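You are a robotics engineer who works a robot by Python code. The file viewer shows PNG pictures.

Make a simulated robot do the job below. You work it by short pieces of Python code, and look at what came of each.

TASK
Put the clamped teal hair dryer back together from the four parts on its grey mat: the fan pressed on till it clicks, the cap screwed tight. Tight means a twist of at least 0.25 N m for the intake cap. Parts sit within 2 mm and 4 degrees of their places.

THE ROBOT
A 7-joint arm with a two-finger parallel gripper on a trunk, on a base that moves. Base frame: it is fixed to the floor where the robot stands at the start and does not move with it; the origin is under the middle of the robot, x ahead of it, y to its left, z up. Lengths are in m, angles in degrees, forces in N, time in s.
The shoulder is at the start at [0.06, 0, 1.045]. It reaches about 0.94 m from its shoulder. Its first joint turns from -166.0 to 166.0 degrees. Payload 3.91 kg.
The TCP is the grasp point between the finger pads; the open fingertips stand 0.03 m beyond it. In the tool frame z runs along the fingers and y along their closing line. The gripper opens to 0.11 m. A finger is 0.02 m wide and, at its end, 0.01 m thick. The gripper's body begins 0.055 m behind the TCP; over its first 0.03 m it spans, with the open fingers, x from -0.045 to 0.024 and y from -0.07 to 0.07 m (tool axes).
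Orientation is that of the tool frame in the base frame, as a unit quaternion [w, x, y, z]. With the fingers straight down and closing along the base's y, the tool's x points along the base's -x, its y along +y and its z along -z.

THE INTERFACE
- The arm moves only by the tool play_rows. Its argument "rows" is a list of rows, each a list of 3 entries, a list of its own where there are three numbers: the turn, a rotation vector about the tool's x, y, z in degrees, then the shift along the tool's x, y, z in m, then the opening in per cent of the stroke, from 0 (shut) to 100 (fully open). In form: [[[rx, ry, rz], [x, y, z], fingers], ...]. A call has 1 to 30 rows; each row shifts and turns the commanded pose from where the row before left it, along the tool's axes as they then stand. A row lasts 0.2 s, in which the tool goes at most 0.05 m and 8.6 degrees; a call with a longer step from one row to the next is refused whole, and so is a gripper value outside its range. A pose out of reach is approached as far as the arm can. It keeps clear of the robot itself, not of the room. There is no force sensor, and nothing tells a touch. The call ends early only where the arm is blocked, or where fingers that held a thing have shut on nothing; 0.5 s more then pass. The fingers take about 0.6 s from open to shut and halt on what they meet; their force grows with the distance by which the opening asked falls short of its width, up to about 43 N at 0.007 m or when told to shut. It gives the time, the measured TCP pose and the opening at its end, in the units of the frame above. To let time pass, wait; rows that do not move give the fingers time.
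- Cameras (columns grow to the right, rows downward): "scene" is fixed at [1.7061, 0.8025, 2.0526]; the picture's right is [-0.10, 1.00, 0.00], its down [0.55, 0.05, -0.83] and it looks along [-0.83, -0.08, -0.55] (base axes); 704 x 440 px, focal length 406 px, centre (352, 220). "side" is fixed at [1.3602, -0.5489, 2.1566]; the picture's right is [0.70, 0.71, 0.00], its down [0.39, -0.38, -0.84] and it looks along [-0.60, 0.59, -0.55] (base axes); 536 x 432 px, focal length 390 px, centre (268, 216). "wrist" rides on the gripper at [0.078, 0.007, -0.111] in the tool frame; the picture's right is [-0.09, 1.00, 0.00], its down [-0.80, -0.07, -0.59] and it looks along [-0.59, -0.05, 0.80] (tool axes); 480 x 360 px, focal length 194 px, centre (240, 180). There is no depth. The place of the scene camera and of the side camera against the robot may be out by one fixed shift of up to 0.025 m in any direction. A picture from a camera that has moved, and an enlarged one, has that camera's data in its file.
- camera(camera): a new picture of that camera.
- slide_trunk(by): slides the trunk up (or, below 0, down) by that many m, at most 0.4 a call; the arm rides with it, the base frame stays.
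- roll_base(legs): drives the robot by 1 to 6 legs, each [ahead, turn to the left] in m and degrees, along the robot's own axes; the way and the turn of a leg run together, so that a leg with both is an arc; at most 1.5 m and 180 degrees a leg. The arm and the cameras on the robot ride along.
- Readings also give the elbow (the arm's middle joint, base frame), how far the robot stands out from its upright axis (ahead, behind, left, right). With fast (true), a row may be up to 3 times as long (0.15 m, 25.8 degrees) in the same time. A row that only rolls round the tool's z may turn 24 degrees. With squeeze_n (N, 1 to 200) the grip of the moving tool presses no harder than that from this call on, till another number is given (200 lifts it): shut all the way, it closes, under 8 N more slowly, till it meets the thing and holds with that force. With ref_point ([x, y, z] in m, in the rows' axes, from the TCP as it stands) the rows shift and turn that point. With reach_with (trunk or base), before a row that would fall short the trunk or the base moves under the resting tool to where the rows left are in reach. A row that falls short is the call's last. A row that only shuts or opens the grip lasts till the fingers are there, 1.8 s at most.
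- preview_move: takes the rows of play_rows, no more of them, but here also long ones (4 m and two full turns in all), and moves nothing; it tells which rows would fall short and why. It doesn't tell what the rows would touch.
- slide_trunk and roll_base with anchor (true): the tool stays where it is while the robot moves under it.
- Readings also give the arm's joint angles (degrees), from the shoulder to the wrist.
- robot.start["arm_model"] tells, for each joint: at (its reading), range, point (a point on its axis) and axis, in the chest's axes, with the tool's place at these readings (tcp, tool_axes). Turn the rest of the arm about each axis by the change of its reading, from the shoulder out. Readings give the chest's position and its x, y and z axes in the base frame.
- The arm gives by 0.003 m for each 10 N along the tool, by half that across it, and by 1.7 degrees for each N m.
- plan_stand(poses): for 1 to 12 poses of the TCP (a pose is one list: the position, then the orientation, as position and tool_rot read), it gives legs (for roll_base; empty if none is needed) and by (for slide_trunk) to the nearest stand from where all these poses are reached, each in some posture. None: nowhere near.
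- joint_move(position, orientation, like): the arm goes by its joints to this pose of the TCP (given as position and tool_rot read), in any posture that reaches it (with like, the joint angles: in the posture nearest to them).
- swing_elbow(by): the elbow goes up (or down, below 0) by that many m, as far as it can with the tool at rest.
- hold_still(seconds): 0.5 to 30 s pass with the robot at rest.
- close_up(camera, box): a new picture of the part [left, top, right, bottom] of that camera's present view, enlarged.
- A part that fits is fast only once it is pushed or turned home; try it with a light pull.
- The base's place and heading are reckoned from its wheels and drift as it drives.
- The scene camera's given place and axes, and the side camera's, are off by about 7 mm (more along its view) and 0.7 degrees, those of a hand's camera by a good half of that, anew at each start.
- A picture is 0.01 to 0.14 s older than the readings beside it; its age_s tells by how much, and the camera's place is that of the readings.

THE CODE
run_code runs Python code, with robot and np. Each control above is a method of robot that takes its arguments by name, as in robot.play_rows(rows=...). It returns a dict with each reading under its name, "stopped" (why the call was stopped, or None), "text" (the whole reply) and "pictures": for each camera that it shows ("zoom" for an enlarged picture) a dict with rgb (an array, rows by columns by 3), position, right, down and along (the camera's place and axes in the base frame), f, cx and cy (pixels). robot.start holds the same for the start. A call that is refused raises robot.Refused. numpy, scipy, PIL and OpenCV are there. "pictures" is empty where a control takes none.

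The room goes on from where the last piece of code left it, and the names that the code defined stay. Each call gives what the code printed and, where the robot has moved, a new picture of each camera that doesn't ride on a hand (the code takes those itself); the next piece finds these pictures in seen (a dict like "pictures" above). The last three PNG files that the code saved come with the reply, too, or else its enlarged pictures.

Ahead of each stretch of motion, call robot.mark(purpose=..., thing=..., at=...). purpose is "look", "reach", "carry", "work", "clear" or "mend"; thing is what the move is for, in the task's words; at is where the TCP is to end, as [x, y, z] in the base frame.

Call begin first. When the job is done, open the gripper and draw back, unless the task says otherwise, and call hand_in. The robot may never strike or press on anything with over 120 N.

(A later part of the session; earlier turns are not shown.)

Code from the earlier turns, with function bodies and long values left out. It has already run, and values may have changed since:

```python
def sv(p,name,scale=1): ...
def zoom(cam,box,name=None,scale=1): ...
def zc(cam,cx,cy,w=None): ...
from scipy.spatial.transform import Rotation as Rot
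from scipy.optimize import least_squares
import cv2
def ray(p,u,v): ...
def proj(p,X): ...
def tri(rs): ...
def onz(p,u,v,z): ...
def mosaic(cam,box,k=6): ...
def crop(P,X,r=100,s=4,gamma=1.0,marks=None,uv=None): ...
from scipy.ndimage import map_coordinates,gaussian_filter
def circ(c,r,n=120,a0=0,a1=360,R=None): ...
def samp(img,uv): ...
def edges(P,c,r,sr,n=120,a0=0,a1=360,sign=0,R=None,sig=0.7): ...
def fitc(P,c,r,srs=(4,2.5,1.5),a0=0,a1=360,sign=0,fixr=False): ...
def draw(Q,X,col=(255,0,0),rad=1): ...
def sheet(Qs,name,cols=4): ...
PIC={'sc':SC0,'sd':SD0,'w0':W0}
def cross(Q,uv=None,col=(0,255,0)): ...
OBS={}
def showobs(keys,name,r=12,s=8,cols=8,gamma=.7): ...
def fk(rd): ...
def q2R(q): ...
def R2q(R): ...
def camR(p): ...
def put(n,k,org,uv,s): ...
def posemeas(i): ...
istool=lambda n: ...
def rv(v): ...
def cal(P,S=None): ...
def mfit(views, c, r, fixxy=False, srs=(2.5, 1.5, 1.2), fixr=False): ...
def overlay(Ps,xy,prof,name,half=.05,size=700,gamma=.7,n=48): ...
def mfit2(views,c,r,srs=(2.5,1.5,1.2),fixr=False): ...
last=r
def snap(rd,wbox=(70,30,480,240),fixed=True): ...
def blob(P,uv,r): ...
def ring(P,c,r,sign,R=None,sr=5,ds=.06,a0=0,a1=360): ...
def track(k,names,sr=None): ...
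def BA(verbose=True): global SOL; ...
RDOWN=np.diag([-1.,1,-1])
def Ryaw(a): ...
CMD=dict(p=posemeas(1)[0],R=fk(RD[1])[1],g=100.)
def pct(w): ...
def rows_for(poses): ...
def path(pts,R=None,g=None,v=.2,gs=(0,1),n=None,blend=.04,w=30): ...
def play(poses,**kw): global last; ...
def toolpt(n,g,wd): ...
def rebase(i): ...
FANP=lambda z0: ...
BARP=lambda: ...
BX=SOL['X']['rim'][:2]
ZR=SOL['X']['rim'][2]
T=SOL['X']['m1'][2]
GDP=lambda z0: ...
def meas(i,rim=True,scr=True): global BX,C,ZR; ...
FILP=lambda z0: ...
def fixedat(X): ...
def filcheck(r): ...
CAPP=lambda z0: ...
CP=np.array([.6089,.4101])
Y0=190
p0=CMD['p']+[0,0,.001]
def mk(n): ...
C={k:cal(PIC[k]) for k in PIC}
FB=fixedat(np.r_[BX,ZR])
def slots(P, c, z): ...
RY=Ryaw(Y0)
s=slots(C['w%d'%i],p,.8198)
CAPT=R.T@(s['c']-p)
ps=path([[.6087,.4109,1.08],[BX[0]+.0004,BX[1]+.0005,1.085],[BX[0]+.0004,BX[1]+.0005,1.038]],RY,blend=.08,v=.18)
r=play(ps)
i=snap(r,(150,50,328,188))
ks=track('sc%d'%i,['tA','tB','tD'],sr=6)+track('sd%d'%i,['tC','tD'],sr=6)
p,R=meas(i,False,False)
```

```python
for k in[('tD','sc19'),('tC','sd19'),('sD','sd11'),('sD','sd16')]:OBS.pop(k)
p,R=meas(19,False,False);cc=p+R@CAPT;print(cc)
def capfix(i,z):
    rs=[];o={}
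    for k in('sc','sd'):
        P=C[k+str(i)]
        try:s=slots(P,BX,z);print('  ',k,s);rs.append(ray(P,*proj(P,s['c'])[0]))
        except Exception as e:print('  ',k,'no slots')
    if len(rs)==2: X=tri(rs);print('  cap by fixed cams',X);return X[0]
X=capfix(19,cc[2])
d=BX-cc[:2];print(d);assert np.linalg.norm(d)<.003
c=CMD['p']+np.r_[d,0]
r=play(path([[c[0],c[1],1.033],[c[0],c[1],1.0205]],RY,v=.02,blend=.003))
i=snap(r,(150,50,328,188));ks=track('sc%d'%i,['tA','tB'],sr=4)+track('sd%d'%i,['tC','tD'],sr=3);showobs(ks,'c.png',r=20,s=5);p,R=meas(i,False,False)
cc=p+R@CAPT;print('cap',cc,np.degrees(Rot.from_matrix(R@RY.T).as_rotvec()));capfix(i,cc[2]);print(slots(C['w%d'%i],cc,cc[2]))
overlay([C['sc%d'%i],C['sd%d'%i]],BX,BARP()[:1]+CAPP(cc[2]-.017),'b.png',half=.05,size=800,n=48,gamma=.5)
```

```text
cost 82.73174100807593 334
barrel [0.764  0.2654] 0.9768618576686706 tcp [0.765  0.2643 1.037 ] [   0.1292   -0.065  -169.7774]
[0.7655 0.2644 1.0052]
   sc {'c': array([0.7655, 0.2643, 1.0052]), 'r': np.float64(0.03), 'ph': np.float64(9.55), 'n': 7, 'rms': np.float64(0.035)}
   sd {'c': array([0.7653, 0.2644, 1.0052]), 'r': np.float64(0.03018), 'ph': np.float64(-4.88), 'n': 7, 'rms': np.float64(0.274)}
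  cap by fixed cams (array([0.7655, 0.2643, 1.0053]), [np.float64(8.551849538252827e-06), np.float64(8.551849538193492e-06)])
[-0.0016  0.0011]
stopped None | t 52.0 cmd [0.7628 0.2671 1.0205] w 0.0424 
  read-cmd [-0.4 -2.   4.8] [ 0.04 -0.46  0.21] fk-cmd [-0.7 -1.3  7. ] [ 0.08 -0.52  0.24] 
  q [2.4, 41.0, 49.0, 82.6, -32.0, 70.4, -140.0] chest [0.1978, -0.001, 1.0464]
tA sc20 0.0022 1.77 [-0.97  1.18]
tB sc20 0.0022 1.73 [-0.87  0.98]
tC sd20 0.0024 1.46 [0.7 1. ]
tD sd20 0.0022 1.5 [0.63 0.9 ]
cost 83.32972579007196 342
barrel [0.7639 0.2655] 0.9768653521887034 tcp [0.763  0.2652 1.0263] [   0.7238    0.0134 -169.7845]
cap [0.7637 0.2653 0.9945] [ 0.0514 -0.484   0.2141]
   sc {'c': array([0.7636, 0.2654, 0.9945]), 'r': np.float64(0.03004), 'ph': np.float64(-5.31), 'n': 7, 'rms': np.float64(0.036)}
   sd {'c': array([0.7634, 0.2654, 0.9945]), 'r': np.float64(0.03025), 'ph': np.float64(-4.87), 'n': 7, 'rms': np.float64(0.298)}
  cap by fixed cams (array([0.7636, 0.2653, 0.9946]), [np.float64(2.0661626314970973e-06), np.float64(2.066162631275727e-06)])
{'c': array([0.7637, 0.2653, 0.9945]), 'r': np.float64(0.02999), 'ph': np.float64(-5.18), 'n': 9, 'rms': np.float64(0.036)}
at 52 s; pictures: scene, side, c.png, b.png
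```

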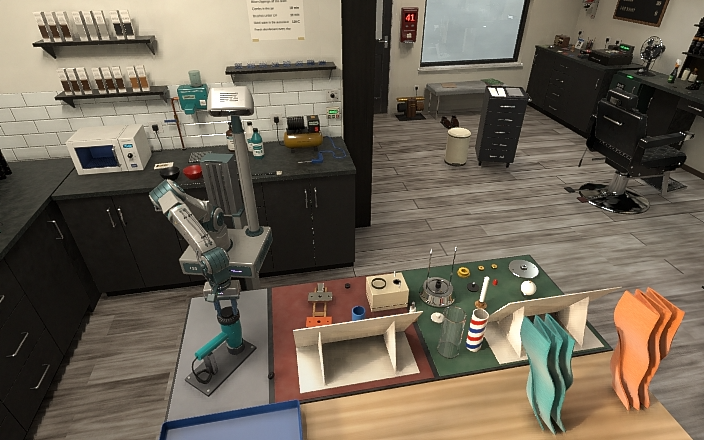

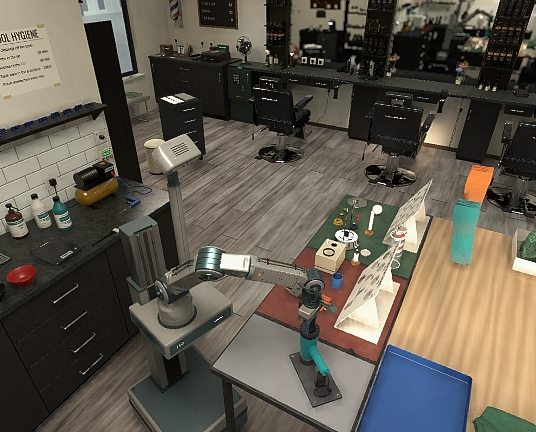

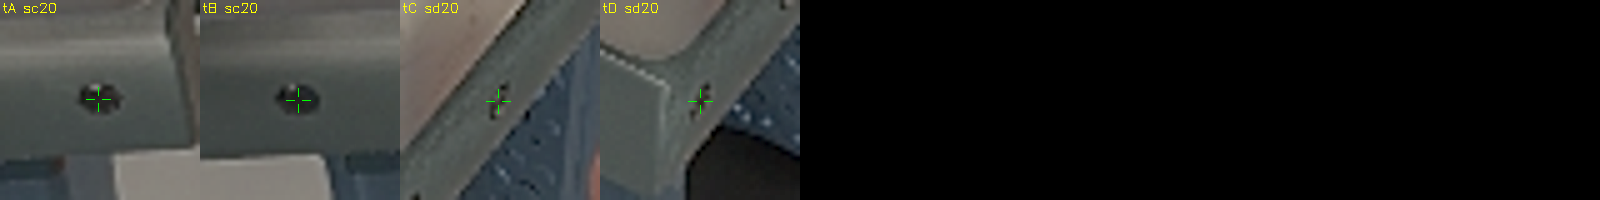

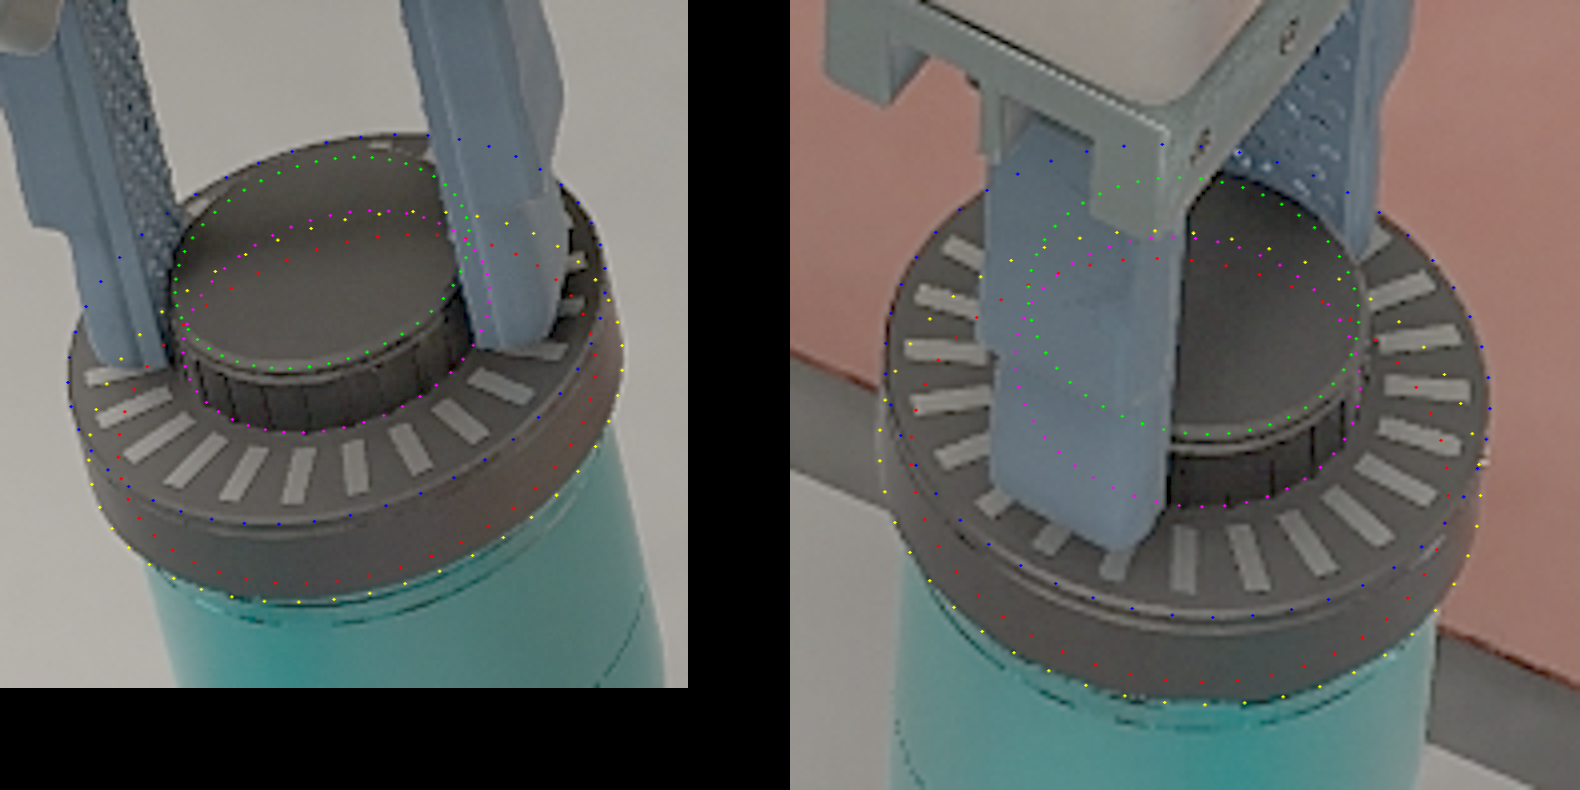

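```python
robot.mark(purpose='work',thing='intake cap',at=[BX[0],BX[1],1.021])
YAW=Y0
def turn(da,z1,off1,rate=15):
    global YAW
    n=int(max(2,np.ceil(abs(da)/rate)+1));vel=np.ones(n);vel[[0,-1]]=.5;u=np.cumsum(vel)/vel.sum()
    e=np.r_[CAPT[:2],0];a0=CMD['p']+CMD['R']@e;a1=np.r_[BX+off1,z1]
    ps=[(a0+(a1-a0)*x-Ryaw(YAW-da*x)@e,Ryaw(YAW-da*x),0) for x in u]
    r=play(ps);YAW-=da;return r
def capcheck(r):
    global C
    i=snap(r,(150,50,328,188))
    for k in('w','sc','sd'):C[k+str(i)]=cal(PIC[k+str(i)])
    p,R=posemeas(i);cc=p+R@CAPT;X=capfix(i,cc[2])
    s=slots(C['w%d'%i],cc,cc[2]);yw=np.degrees(np.arctan2(-R[1,0],-R[0,0]))
    print('yaw cmd',YAW,'lag',round((yw-YAW+180)%360-180,2),'cap z by arm',round(cc[2],4),'phase in hand',round((s['ph']-yw)%15,2),'in hand',R.T@(s['c']-p),s['r'])
    overlay([C['sc%d'%i],C['sd%d'%i]],BX,CAPP((cc if X is None else X)[2]-.017),'b.png',half=.05,size=800,n=48,gamma=.5)
print('phase in hand at start',(-5.18-190.21)%15)
r=turn(130,1.0215,np.array([-.0002,.0012]));capcheck(r)
```

```text
phase in hand at start 14.609999999999985
stopped None | t 54.4 cmd [0.764  0.267  1.0215] w 0.0424 
  read-cmd [ 1.6 -0.3  5. ] [-0.04 -0.16  0.26] fk-cmd [-0.2 -1.6  4.8] [-0.06 -0.11  0.3 ] 
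  q [-14.9, 34.2, 19.5, 82.0, -12.0, 65.8, -24.0] chest [0.1977, -0.0009, 1.0462]
   sc {'c': array([0.7644, 0.2654, 0.9946]), 'r': np.float64(0.03015), 'ph': np.float64(1.39), 'n': 3, 'rms': np.float64(0.094)}
   sd {'c': array([0.7642, 0.2652, 0.9946]), 'r': np.float64(0.03022), 'ph': np.float64(0.25), 'n': 8, 'rms': np.float64(0.248)}
  cap by fixed cams (array([0.7642, 0.2653, 0.9944]), [np.float64(2.21741480326236e-06), np.float64(2.217414803041151e-06)])
yaw cmd 60 lag 0.28 cap z by arm 0.9946 phase in hand 14.58 in hand [ 0.0006 -0.      0.0318] 0.02996
at 54 s; pictures: scene, side, b.png
```

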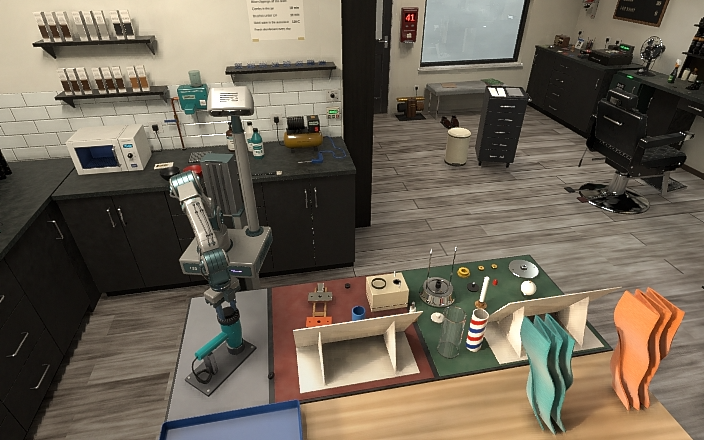

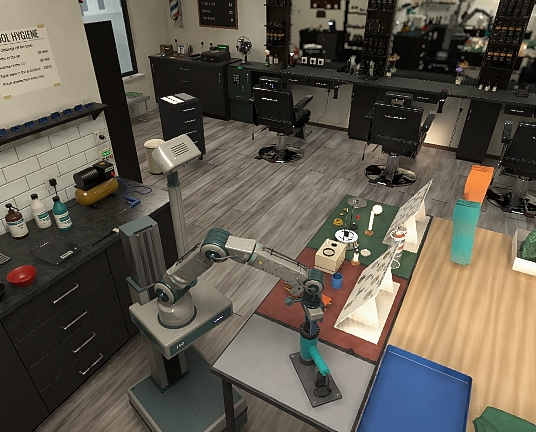

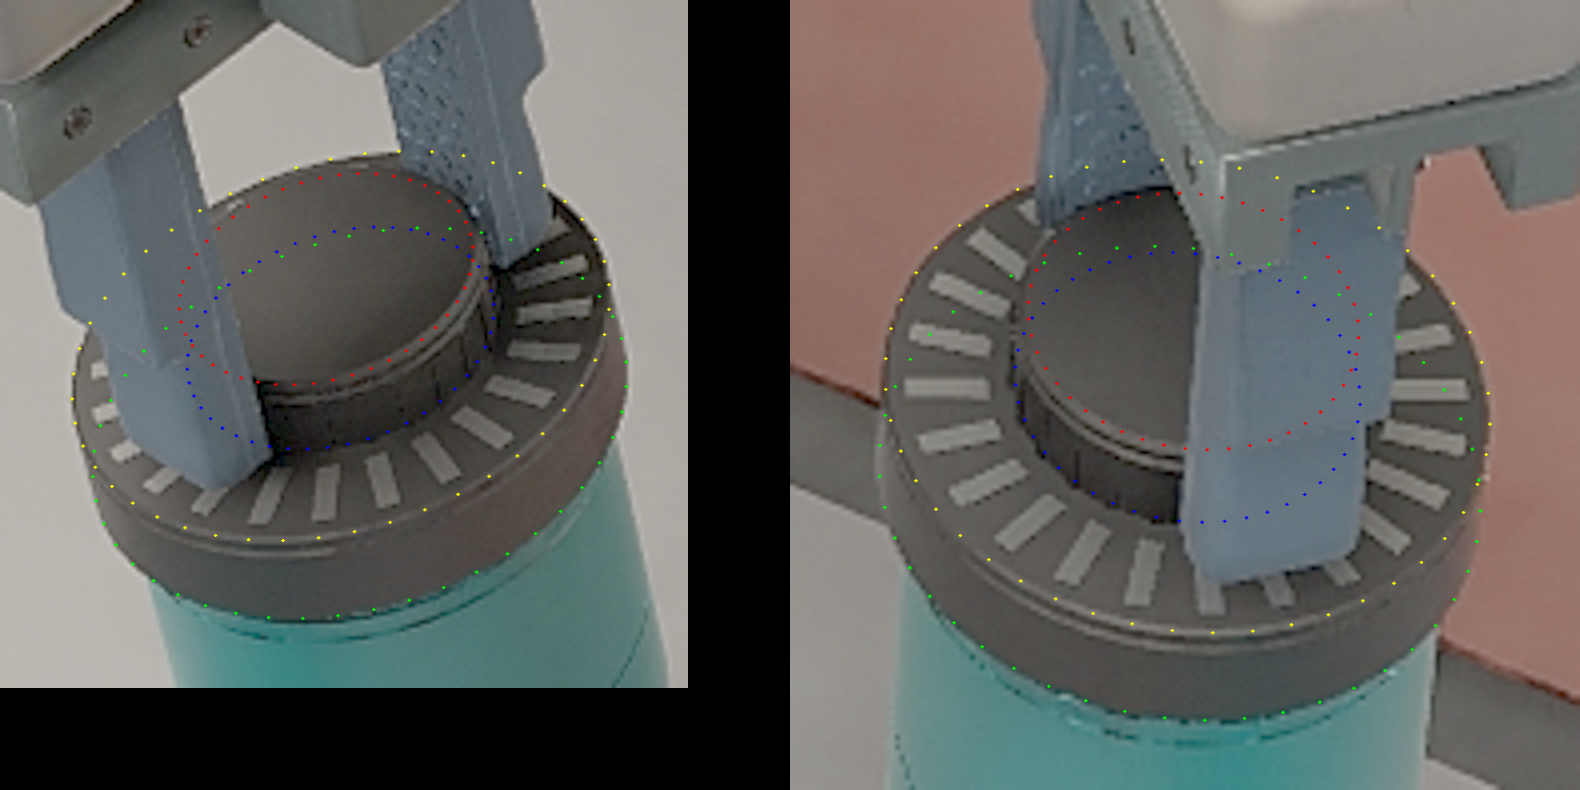

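```python
r=turn(130,1.0215,np.array([-.0003,.0008]));capcheck(r)
```

```text
stopped None | t 56.7 cmd [0.7638 0.2659 1.0215] w 0.0424 
  read-cmd [-0.1 -1.3  4.2] [ 0.03 -0.16  0.36] fk-cmd [ 1.2 -2.1  3.8] [-0.04 -0.15  0.34] 
  q [-32.7, 33.0, -7.7, 82.2, 4.5, 65.0, 94.1] chest [0.1991, -0.0012, 1.0449]
   sc {'c': array([0.7644, 0.2659, 0.9937]), 'r': np.float64(0.03016), 'ph': np.float64(4.86), 'n': 4, 'rms': np.float64(0.507)}
   sd {'c': array([0.764 , 0.2651, 0.9937]), 'r': np.float64(0.03002), 'ph': np.float64(5.59), 'n': 9, 'rms': np.float64(0.047)}
  cap by fixed cams (array([0.7638, 0.2655, 0.9931]), [np.float64(1.8141079958864943e-05), np.float64(1.81410799586747e-05)])
yaw cmd -70 lag 0.35 cap z by arm 0.9937 phase in hand 14.83 in hand [0.0006 0.0001 0.0318] 0.03003
at 57 s; pictures: scene, side, b.png
```

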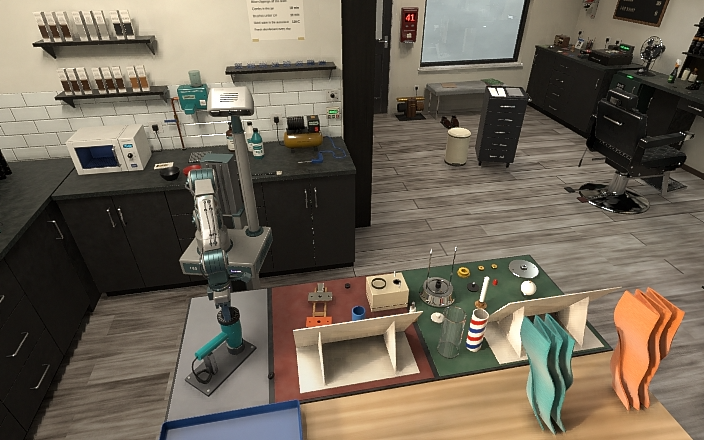

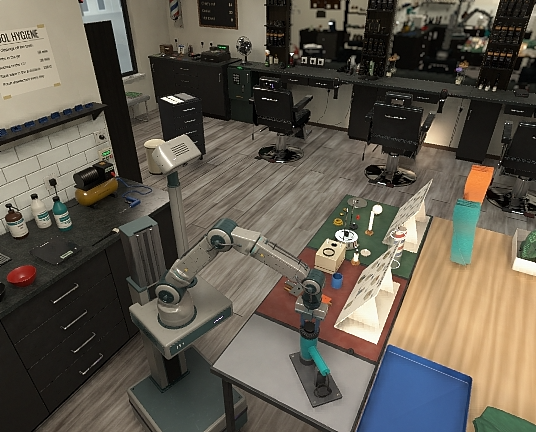

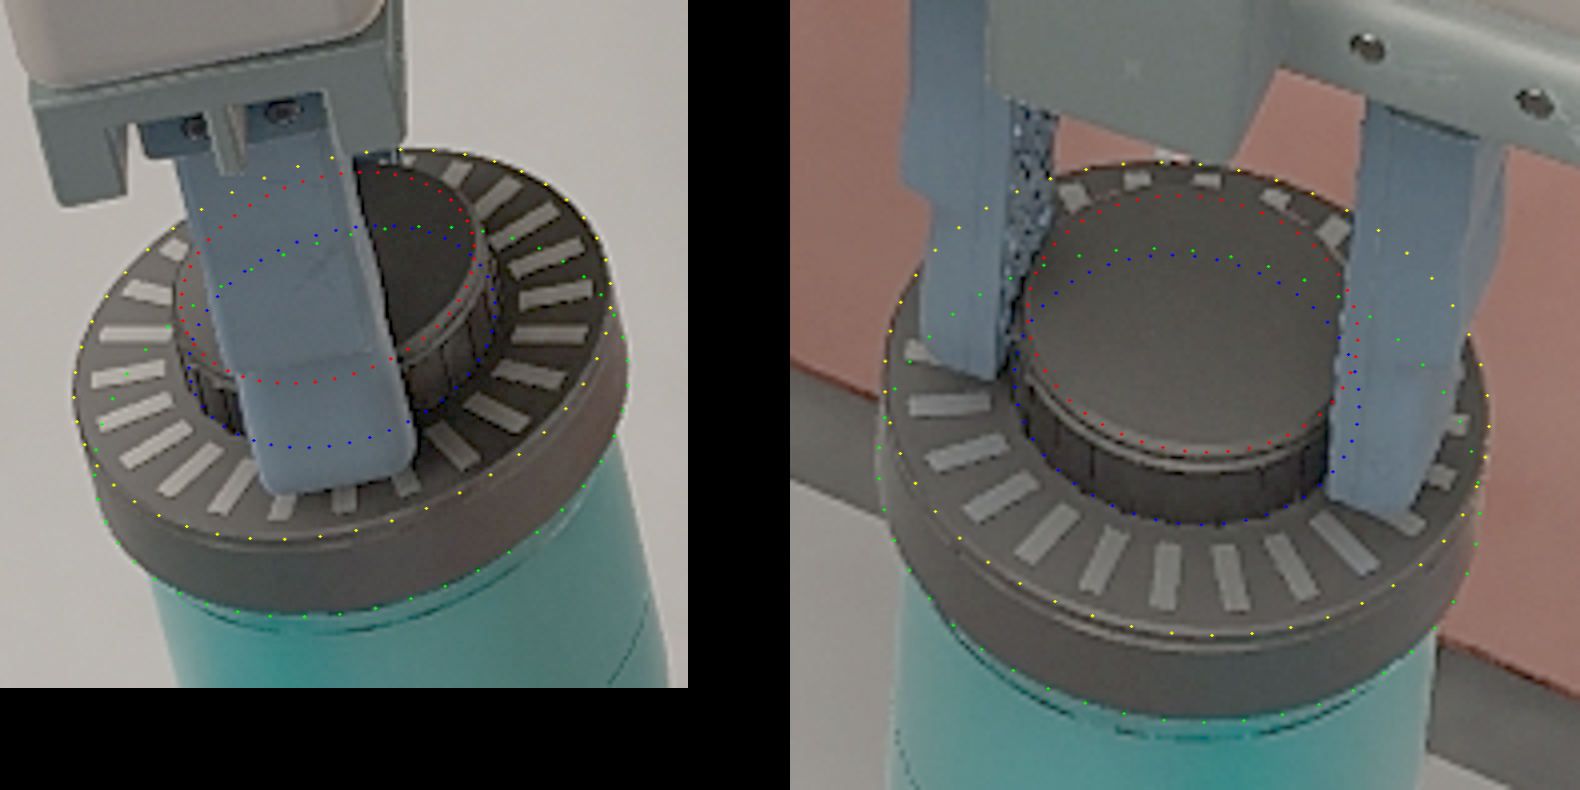

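```python
def turn(da,z1,off1,rate=15,**kw):
    global YAW
    n=int(max(2,np.ceil(abs(da)/rate)+1));vel=np.ones(n);vel[[0,-1]]=.5;u=np.cumsum(vel)/vel.sum()
    e=np.r_[CAPT[:2],0];a0=CMD['p']+CMD['R']@e;a1=np.r_[BX+off1,z1]
    ps=[(a0+(a1-a0)*x-Ryaw(YAW-da*x)@e,Ryaw(YAW-da*x),CMD['g']) for x in u]
    t=robot.preview_move(rows=rows_for(ps))['text'];assert 'every row' in t,t
    r=play(ps,**kw);YAW-=da;return r
r=turn(90,1.023,np.array([-.0005,.001]),squeeze_n=22);capcheck(r);print(r['text'])
```

```text
stopped None | t 58.4 cmd [0.763  0.2663 1.023 ] w 0.0428 
  read-cmd [ 0.2 -1.2  1.8] [0.   0.   0.28] fk-cmd [ 1.2 -1.5  2.1] [ 0.09 -0.12  0.29] 
  q [-49.1, 36.4, -33.3, 82.3, 20.7, 67.3, 172.8] chest [0.1993, -0.0012, 1.0445]
   sc {'c': array([0.7642, 0.2656, 0.9932]), 'r': np.float64(0.02999), 'ph': np.float64(5.35), 'n': 6, 'rms': np.float64(0.047)}
   sd {'c': array([0.764 , 0.2651, 0.9932]), 'r': np.float64(0.03021), 'ph': np.float64(5.24), 'n': 4, 'rms': np.float64(0.019)}
  cap by fixed cams (array([0.7638, 0.2654, 0.9927]), [np.float64(7.344276553992859e-05), np.float64(7.344276554009111e-05)])
yaw cmd -160 lag 0.29 cap z by arm 0.9932 phase in hand 14.67 in hand [0.0005 0.     0.0318] 0.02999
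t: 58.4
position: [0.7632, 0.2651, 1.0248]
tool_rot: [0.0, 0.984, 0.176, 0.0]
width: 0.0428
joint angles: [-49.1, 36.4, -33.3, 82.3, 20.7, 67.3, 172.8]
elbow: [0.4394, 0.1771, 1.3304]
joints allow a turn about the tool's z of: [20.0, -360.0]
trunk travel left (down, up): [-0.49, 0.12]
robot x, y, heading: [0.1964, -0.003, 0.1]
stands out: [0.666, 0.25, 0.326, 0.258]
chest position: [0.1993, -0.0012, 1.0445]
chest axes: [[1.0, 0.0019, -0.0001], [-0.0019, 1.0, 0.0001], [0.0001, -0.0001, 1.0]]
at 58 s; pictures: scene, side, b.png
```

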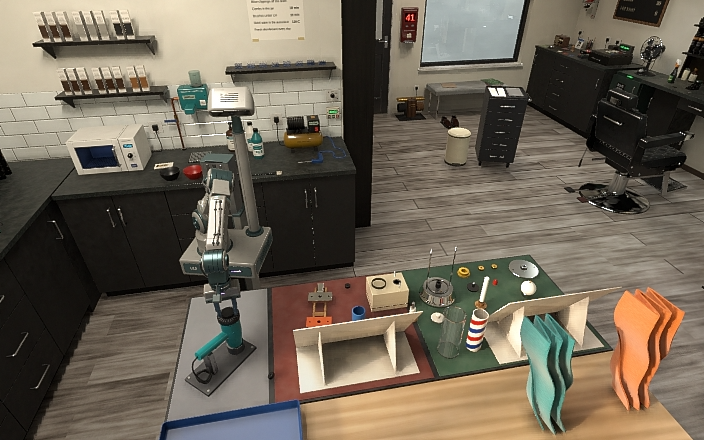

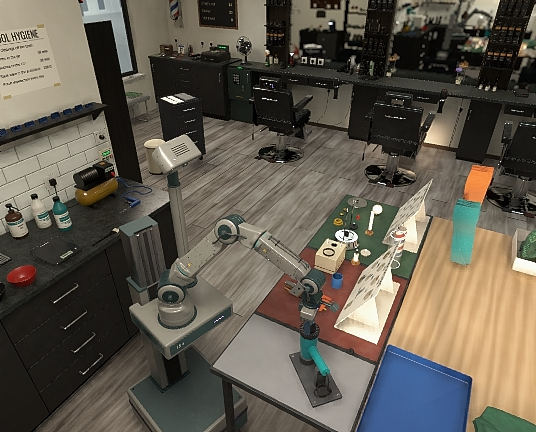

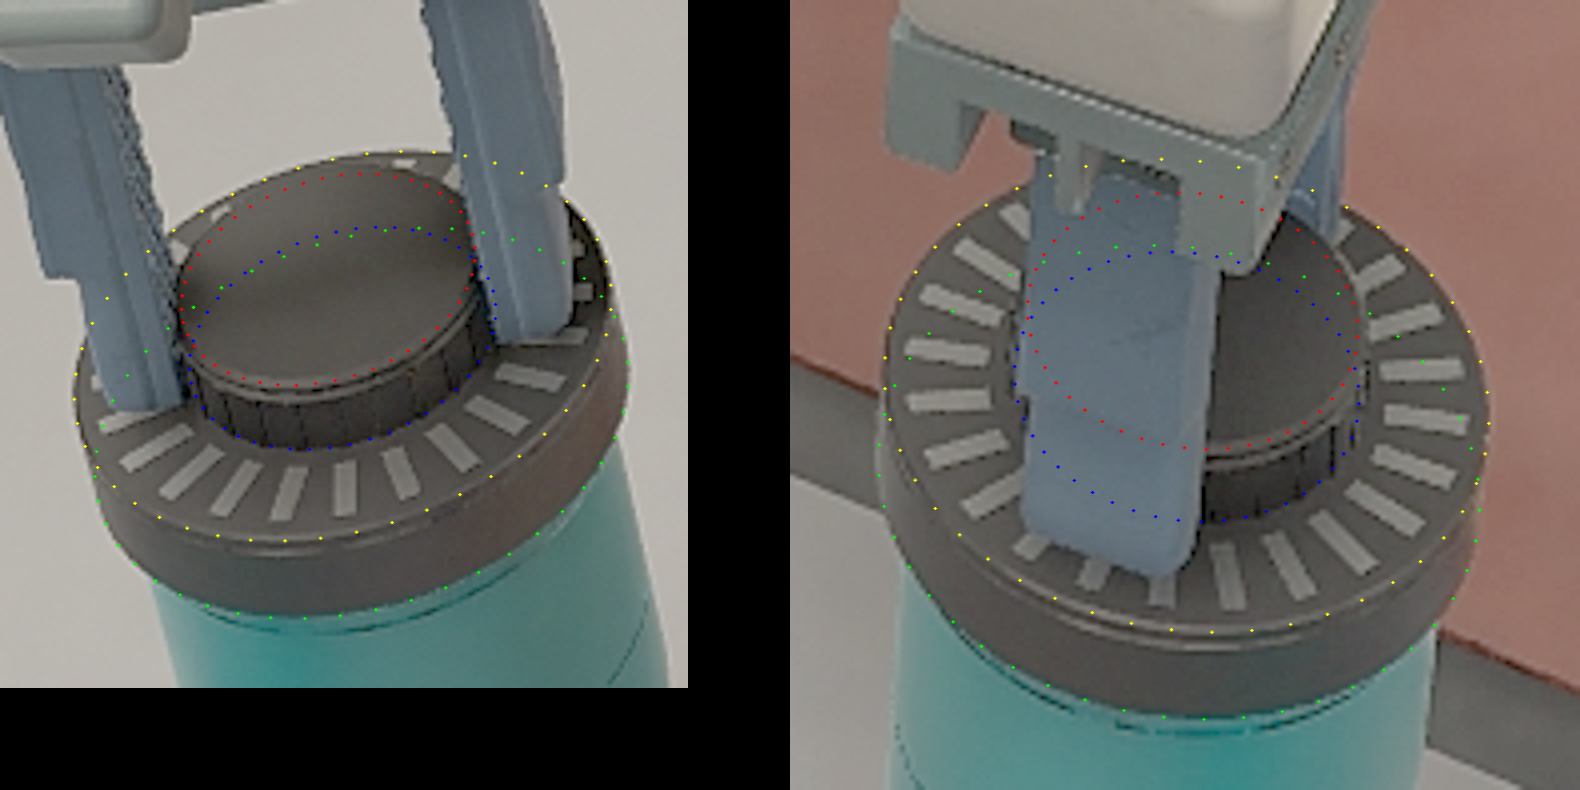

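```python
def regrip(back,z,sq):
    p0=CMD['p'].copy();p0[2]=z+.0006
    play([(p0,CMD['R'],pct(.056)),(p0,CMD['R'],pct(.056))]);assert last['width']>.052
    CAPT[:2]=0
    turn(-back,z,np.array([0,.001]),rate=22)
    return play([(CMD['p'],CMD['R'],0)],squeeze_n=sq)
r=regrip(300,1.025,22)
assert .041<r['width']<.045
capcheck(r)
r=turn(100,1.0232,np.array([-.0002,.001]));capcheck(r)
```

```text
stopped None | t 58.9 cmd [0.763  0.2663 1.0256] w 0.0569 
  read-cmd [-0.9 -0.9 -1. ] [0.   0.   0.28] fk-cmd [-0.3 -1.6 -1.1] [-0.06 -0.09  0.26] 
  q [-49.3, 36.3, -33.4, 82.6, 20.6, 67.2, 172.9] chest [0.1992, -0.001, 1.0444]
stopped None | t 62.3 cmd [0.7639 0.2665 1.025 ] w 0.0569 
  read-cmd [-1.6 -0.5  0.4] [0.   0.   0.27] fk-cmd [-0.  -1.1  0.4] [-0.01  0.08  0.38] 
  q [-6.8, 36.3, 32.5, 82.1, -20.1, 67.5, -98.3] chest [0.1993, -0.001, 1.0445]
stopped None | t 63.5 cmd [0.7639 0.2665 1.025 ] w 0.0427 
  read-cmd [-2.1  0.   0. ] [ 0.11 -0.04  0.27] fk-cmd [-0.2 -1.2 -0.3] [0.   0.13 0.2 ] 
  q [-6.8, 36.3, 32.4, 82.2, -20.0, 67.4, -98.2] chest [0.1993, -0.0009, 1.0445]
   sc {'c': array([0.7638, 0.2654, 0.9931]), 'r': np.float64(0.03035), 'ph': np.float64(5.19), 'n': 6, 'rms': np.float64(0.362)}
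   sd {'c': array([0.764 , 0.2652, 0.9931]), 'r': np.float64(0.03004), 'ph': np.float64(4.86), 'n': 8, 'rms': np.float64(0.063)}
  cap by fixed cams (array([0.7639, 0.2654, 0.993 ]), [np.float64(0.00018611383888773655), np.float64(0.0001861138388874181)])
yaw cmd 140 lag 0.23 cap z by arm 0.9931 phase in hand 14.65 in hand [0.0013 0.     0.0318] 0.02994
stopped None | t 65.5 cmd [0.7637 0.2665 1.0232] w 0.0427 
  read-cmd [0.8 0.4 1. ] [ 0.19 -0.18  0.5 ] fk-cmd [ 1.9 -1.5  1.2] [ 0.18 -0.2   0.34] 
  q [-20.7, 33.2, 10.4, 82.2, -6.2, 64.9, -8.2] chest [0.1993, -0.001, 1.0446]
   sc {'c': array([0.762 , 0.2662, 0.9925]), 'r': np.float64(0.03189), 'ph': np.float64(-6.01), 'n': 6, 'rms': np.float64(0.541)}
   sd {'c': array([0.7635, 0.2656, 0.9925]), 'r': np.float64(0.03039), 'ph': np.float64(-3.85), 'n': 5, 'rms': np.float64(0.218)}
  cap by fixed cams (array([0.7628, 0.2662, 0.9924]), [np.float64(0.0007449719231092993), np.float64(0.0007449719231094384)])
yaw cmd 40 lag 0.42 cap z by arm 0.9925 phase in hand 14.51 in hand [ 0.0013 -0.      0.0318] 0.02996
at 65 s; pictures: scene, side, b.png
```

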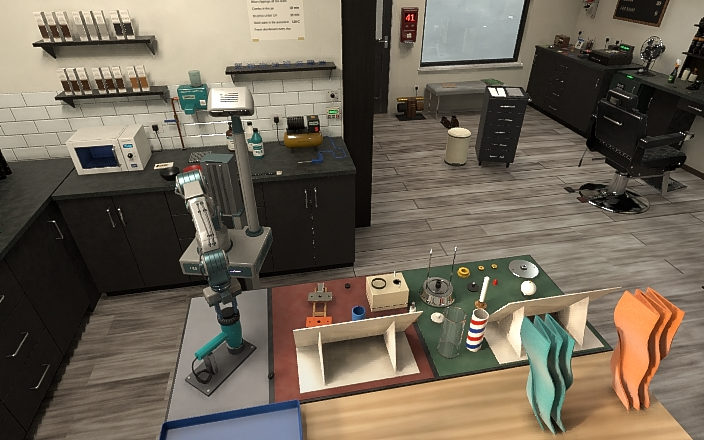

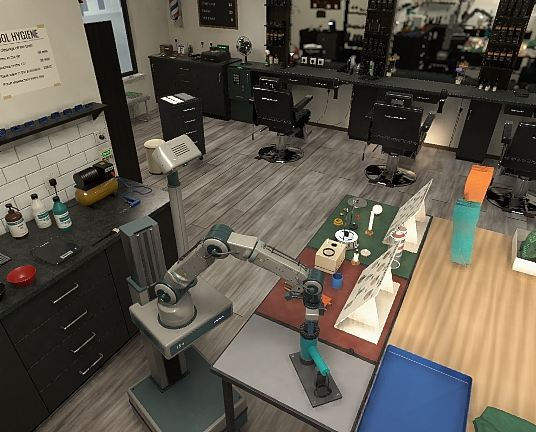

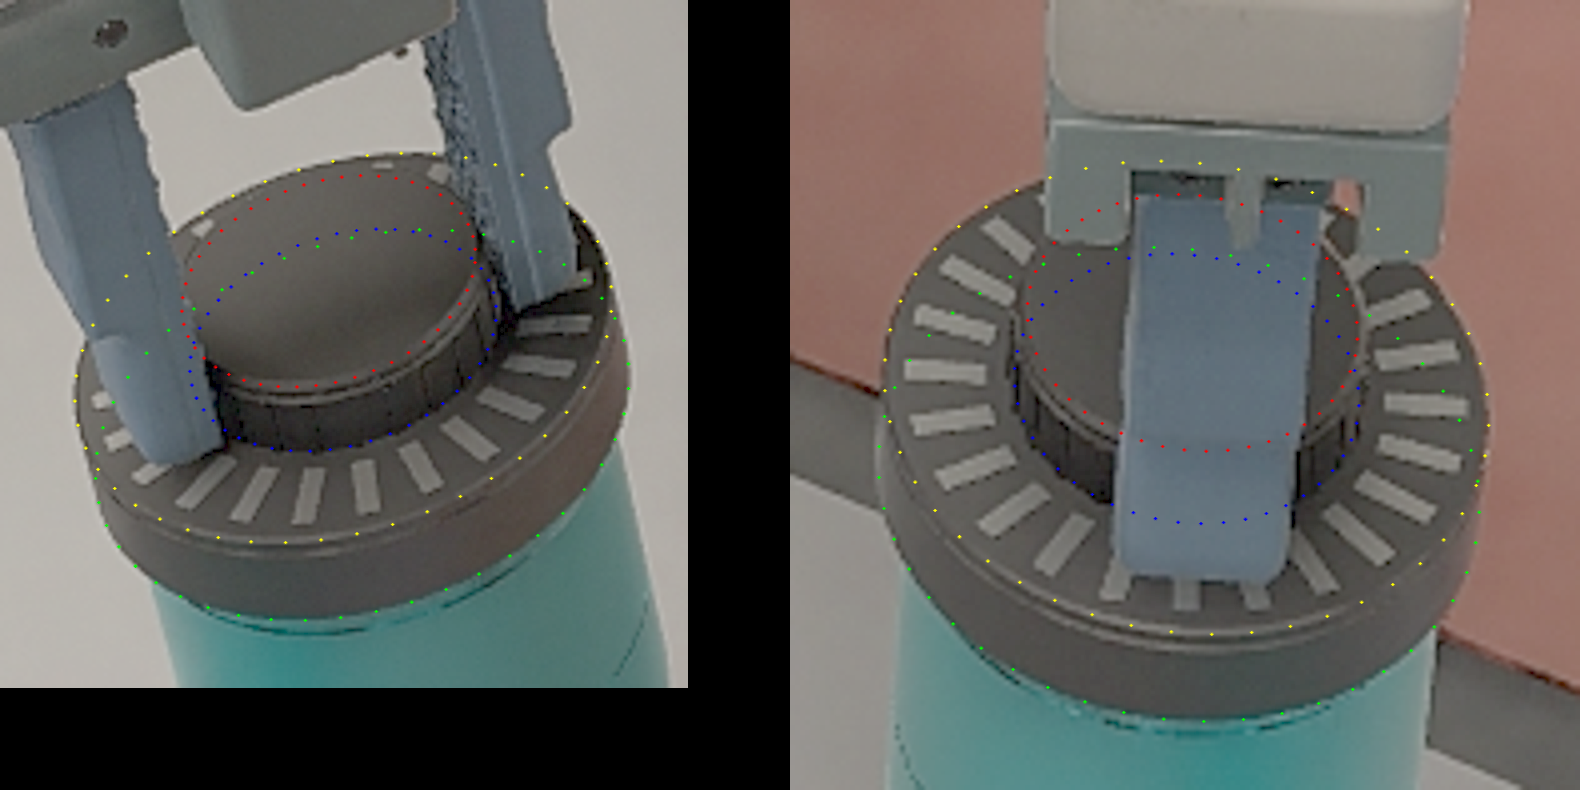

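```python
CAPT[0]=.0012
r=turn(95,1.0228,np.array([-.0003,.0008]));capcheck(r)
```

```text
stopped None | t 67.5 cmd [0.7643 0.2653 1.0228] w 0.0427 
  read-cmd [ 0.8 -0.3  0.1] [-0.15 -0.05  0.23] fk-cmd [ 1.1 -1.3  1.2] [-0.02 -0.07  0.28] 
  q [-34.3, 33.3, -10.2, 82.1, 6.1, 65.1, 78.0] chest [0.199, -0.0011, 1.0446]
   sc {'c': array([0.7632, 0.2648, 0.9917]), 'r': np.float64(0.03077), 'ph': np.float64(6.11), 'n': 3, 'rms': np.float64(0.132)}
   sd {'c': array([0.764 , 0.2656, 0.9917]), 'r': np.float64(0.03006), 'ph': np.float64(4.57), 'n': 9, 'rms': np.float64(0.415)}
  cap by fixed cams (array([0.7642, 0.2651, 0.9925]), [np.float64(0.0002787403445816637), np.float64(0.00027874034458167144)])
yaw cmd -55 lag 0.26 cap z by arm 0.9917 phase in hand 14.66 in hand [0.0013 0.     0.0318] 0.02998
at 67 s; pictures: scene, side, b.png
```

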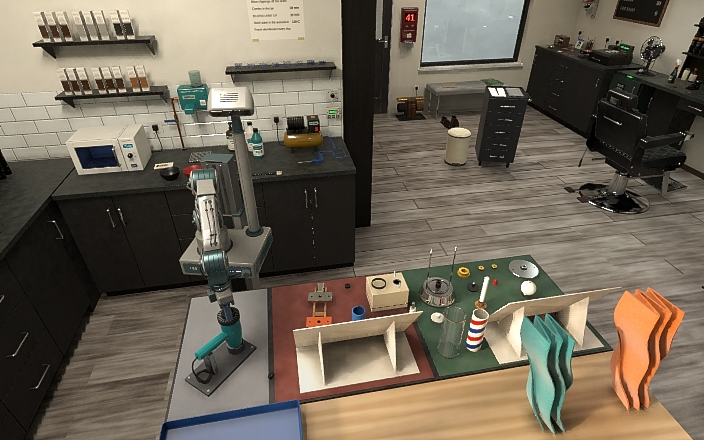

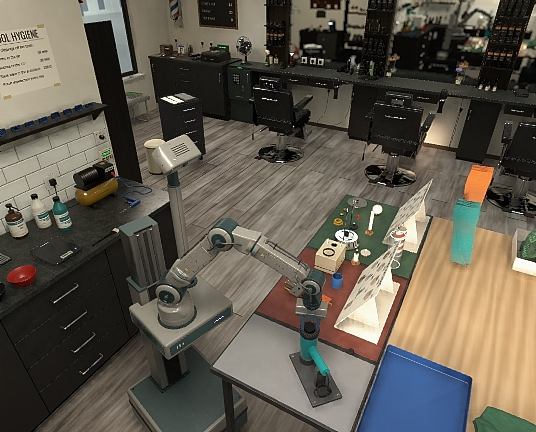

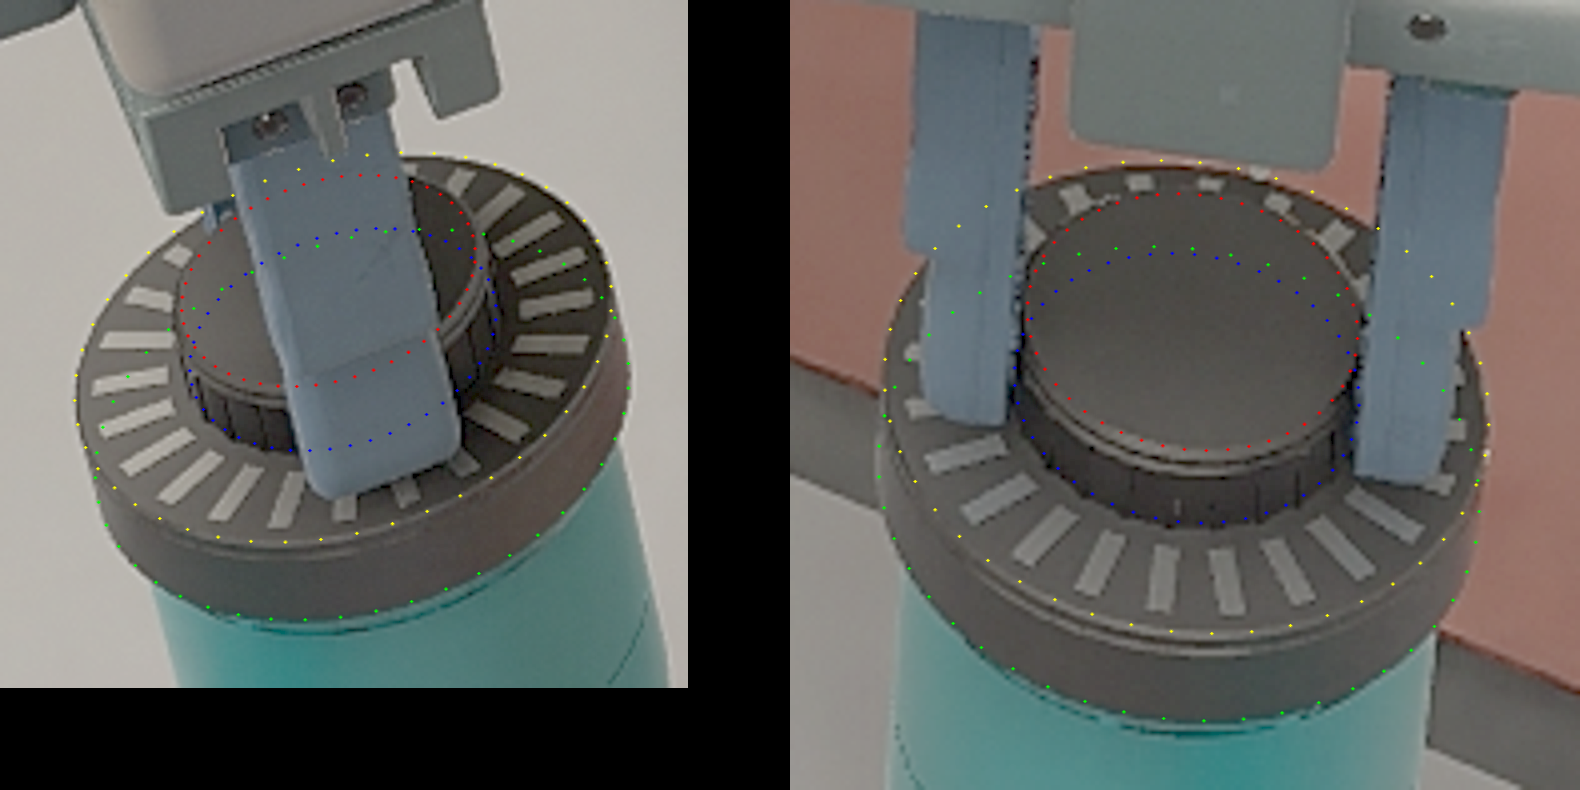

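```python
r=turn(100,1.0222,np.array([-.0005,.001]));capcheck(r)
```

```text
stopped None | t 69.5 cmd [0.7623 0.266  1.0222] w 0.0427 
  read-cmd [ 1.  -0.9  1.1] [-0.22 -0.05  0.29] fk-cmd [ 0.9 -1.7  1.4] [-0.01 -0.06  0.28] 
  q [-48.4, 36.1, -32.0, 82.6, 19.8, 66.9, 168.4] chest [0.1992, -0.0012, 1.0446]
   sc {'c': array([0.7643, 0.2656, 0.9917]), 'r': np.float64(0.03003), 'ph': np.float64(-4.79), 'n': 8, 'rms': np.float64(0.209)}
   sd {'c': array([0.7636, 0.2652, 0.9917]), 'r': np.float64(0.03053), 'ph': np.float64(-4.53), 'n': 4, 'rms': np.float64(0.26)}
  cap by fixed cams (array([0.7637, 0.2653, 0.9913]), [np.float64(0.0001216478705055047), np.float64(0.00012164787050527664)])
yaw cmd -155 lag 0.29 cap z by arm 0.9917 phase in hand 14.58 in hand [0.0012 0.     0.0318] 0.02997
at 69 s; pictures: scene, side, b.png
```

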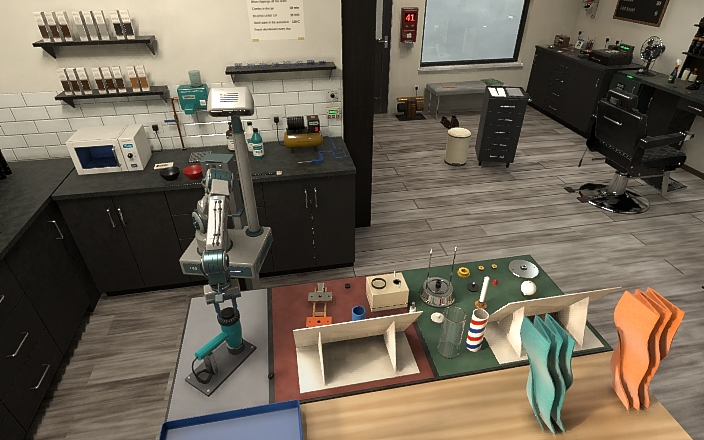

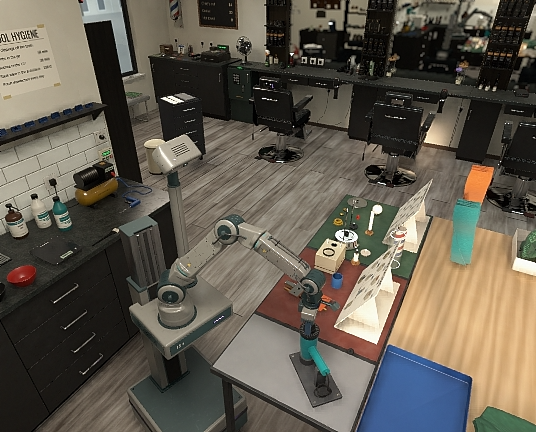

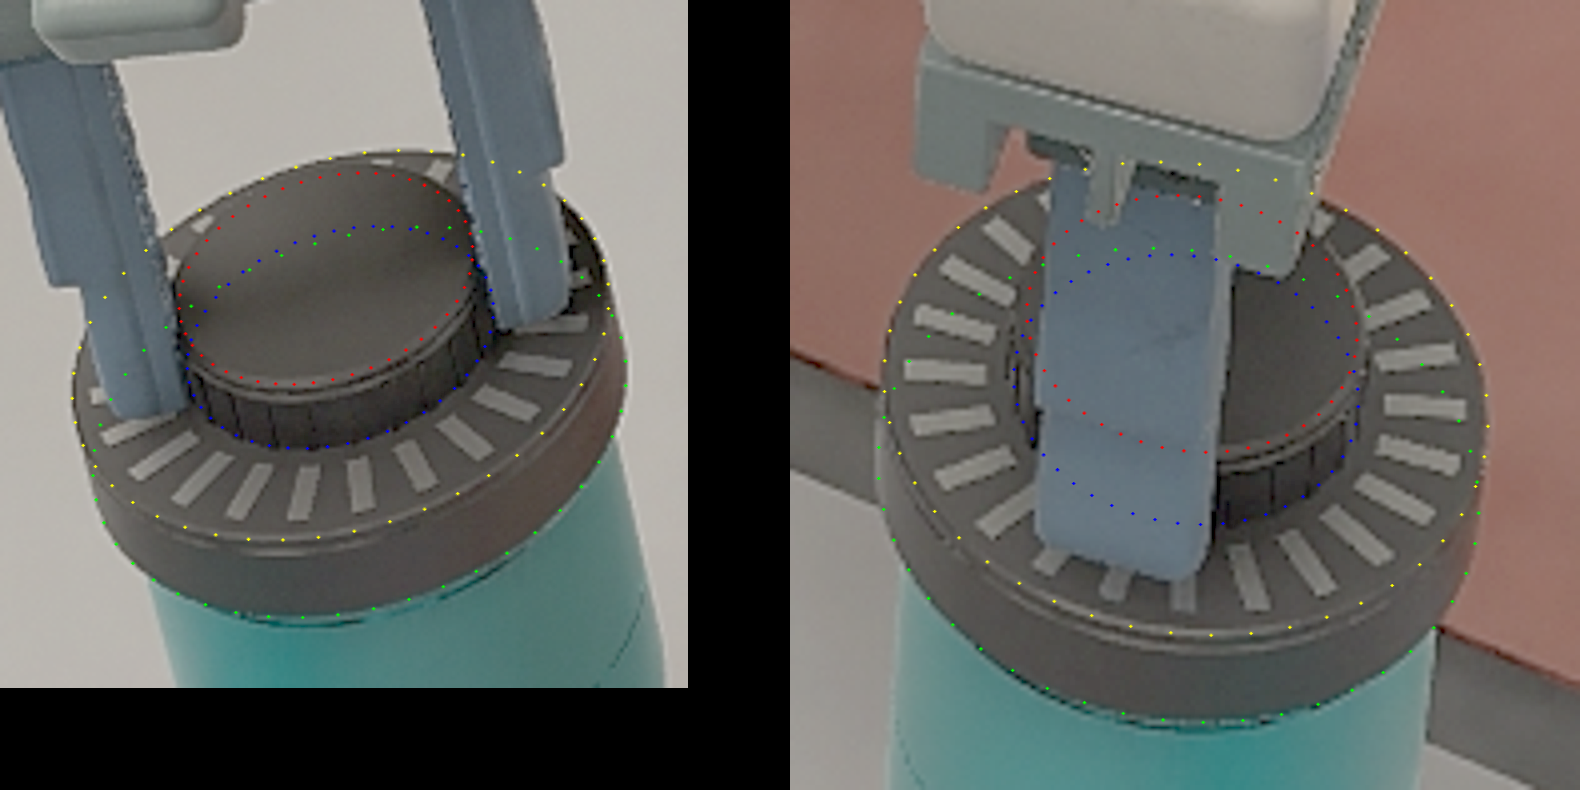

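```python
r=regrip(295,1.0236,22)
assert .041<r['width']<.045
capcheck(r);CAPT[0]=.0012
r=turn(100,1.0218,np.array([-.0002,.001]));capcheck(r)
```

```text
stopped None | t 70.1 cmd [0.7623 0.266  1.0242] w 0.0563 
  read-cmd [-0.1 -0.2 -1.3] [-0.11 -0.02  0.29] fk-cmd [-0.  -0.  -1.3] [-0.12 -0.09  0.32] 
  q [-48.6, 36.1, -32.0, 82.7, 19.7, 66.8, 168.6] chest [0.1993, -0.001, 1.0445]
stopped None | t 73.7 cmd [0.7639 0.2665 1.0236] w 0.0563 
  read-cmd [ 0.1 -0.3 -0.5] [-0.18  0.19  0.12] fk-cmd [-0.4 -0.5 -0.3] [-0.04  0.15  0.1 ] 
  q [-7.7, 36.2, 31.1, 82.3, -19.3, 67.0, -98.5] chest [0.1993, -0.001, 1.0454]
stopped None | t 75.1 cmd [0.7639 0.2665 1.0236] w 0.0425 
  read-cmd [ 0.1 -0.1 -0.7] [-0.14  0.29  0.12] fk-cmd [ 0.1 -1.3 -0.6] [-0.1   0.15  0.02] 
  q [-7.7, 36.2, 31.0, 82.3, -19.3, 67.0, -98.5] chest [0.1994, -0.0011, 1.0454]
   sc {'c': array([0.7634, 0.2657, 0.9912]), 'r': np.float64(0.03055), 'ph': np.float64(-5.54), 'n': 7, 'rms': np.float64(0.431)}
   sd {'c': array([0.7638, 0.2654, 0.9912]), 'r': np.float64(0.03006), 'ph': np.float64(-5.15), 'n': 9, 'rms': np.float64(0.099)}
  cap by fixed cams (array([0.7636, 0.2656, 0.991 ]), [np.float64(0.0002940990005907457), np.float64(0.00029409900059075507)])
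yaw cmd 140 lag 0.07 cap z by arm 0.9912 phase in hand 4.69 in hand [ 0.0007 -0.0001  0.0318] 0.03003
stopped None | t 77.1 cmd [0.7646 0.2672 1.0218] w 0.0425 
  read-cmd [-0.2 -0.  -0.8] [ 0.15 -0.07  0.13] fk-cmd [ 0.1 -2.4  1.4] [0.07 0.02 0.16] 
  q [-21.5, 33.3, 9.2, 82.3, -5.5, 64.8, -8.5] chest [0.1989, -0.001, 1.0459]
   sc {'c': array([0.7635, 0.2652, 0.9903]), 'r': np.float64(0.03), 'ph': np.float64(0.39), 'n': 5, 'rms': np.float64(0.055)}
   sd {'c': array([0.7636, 0.2657, 0.9903]), 'r': np.float64(0.0301), 'ph': np.float64(0.36), 'n': 8, 'rms': np.float64(0.189)}
  cap by fixed cams (array([0.7639, 0.2654, 0.9907]), [np.float64(7.436083198449544e-05), np.float64(7.436083198456895e-05)])
yaw cmd 40 lag 0.14 cap z by arm 0.9903 phase in hand 4.78 in hand [ 0.0007 -0.0001  0.0318] 0.03002
at 77 s; pictures: scene, side, b.png
```

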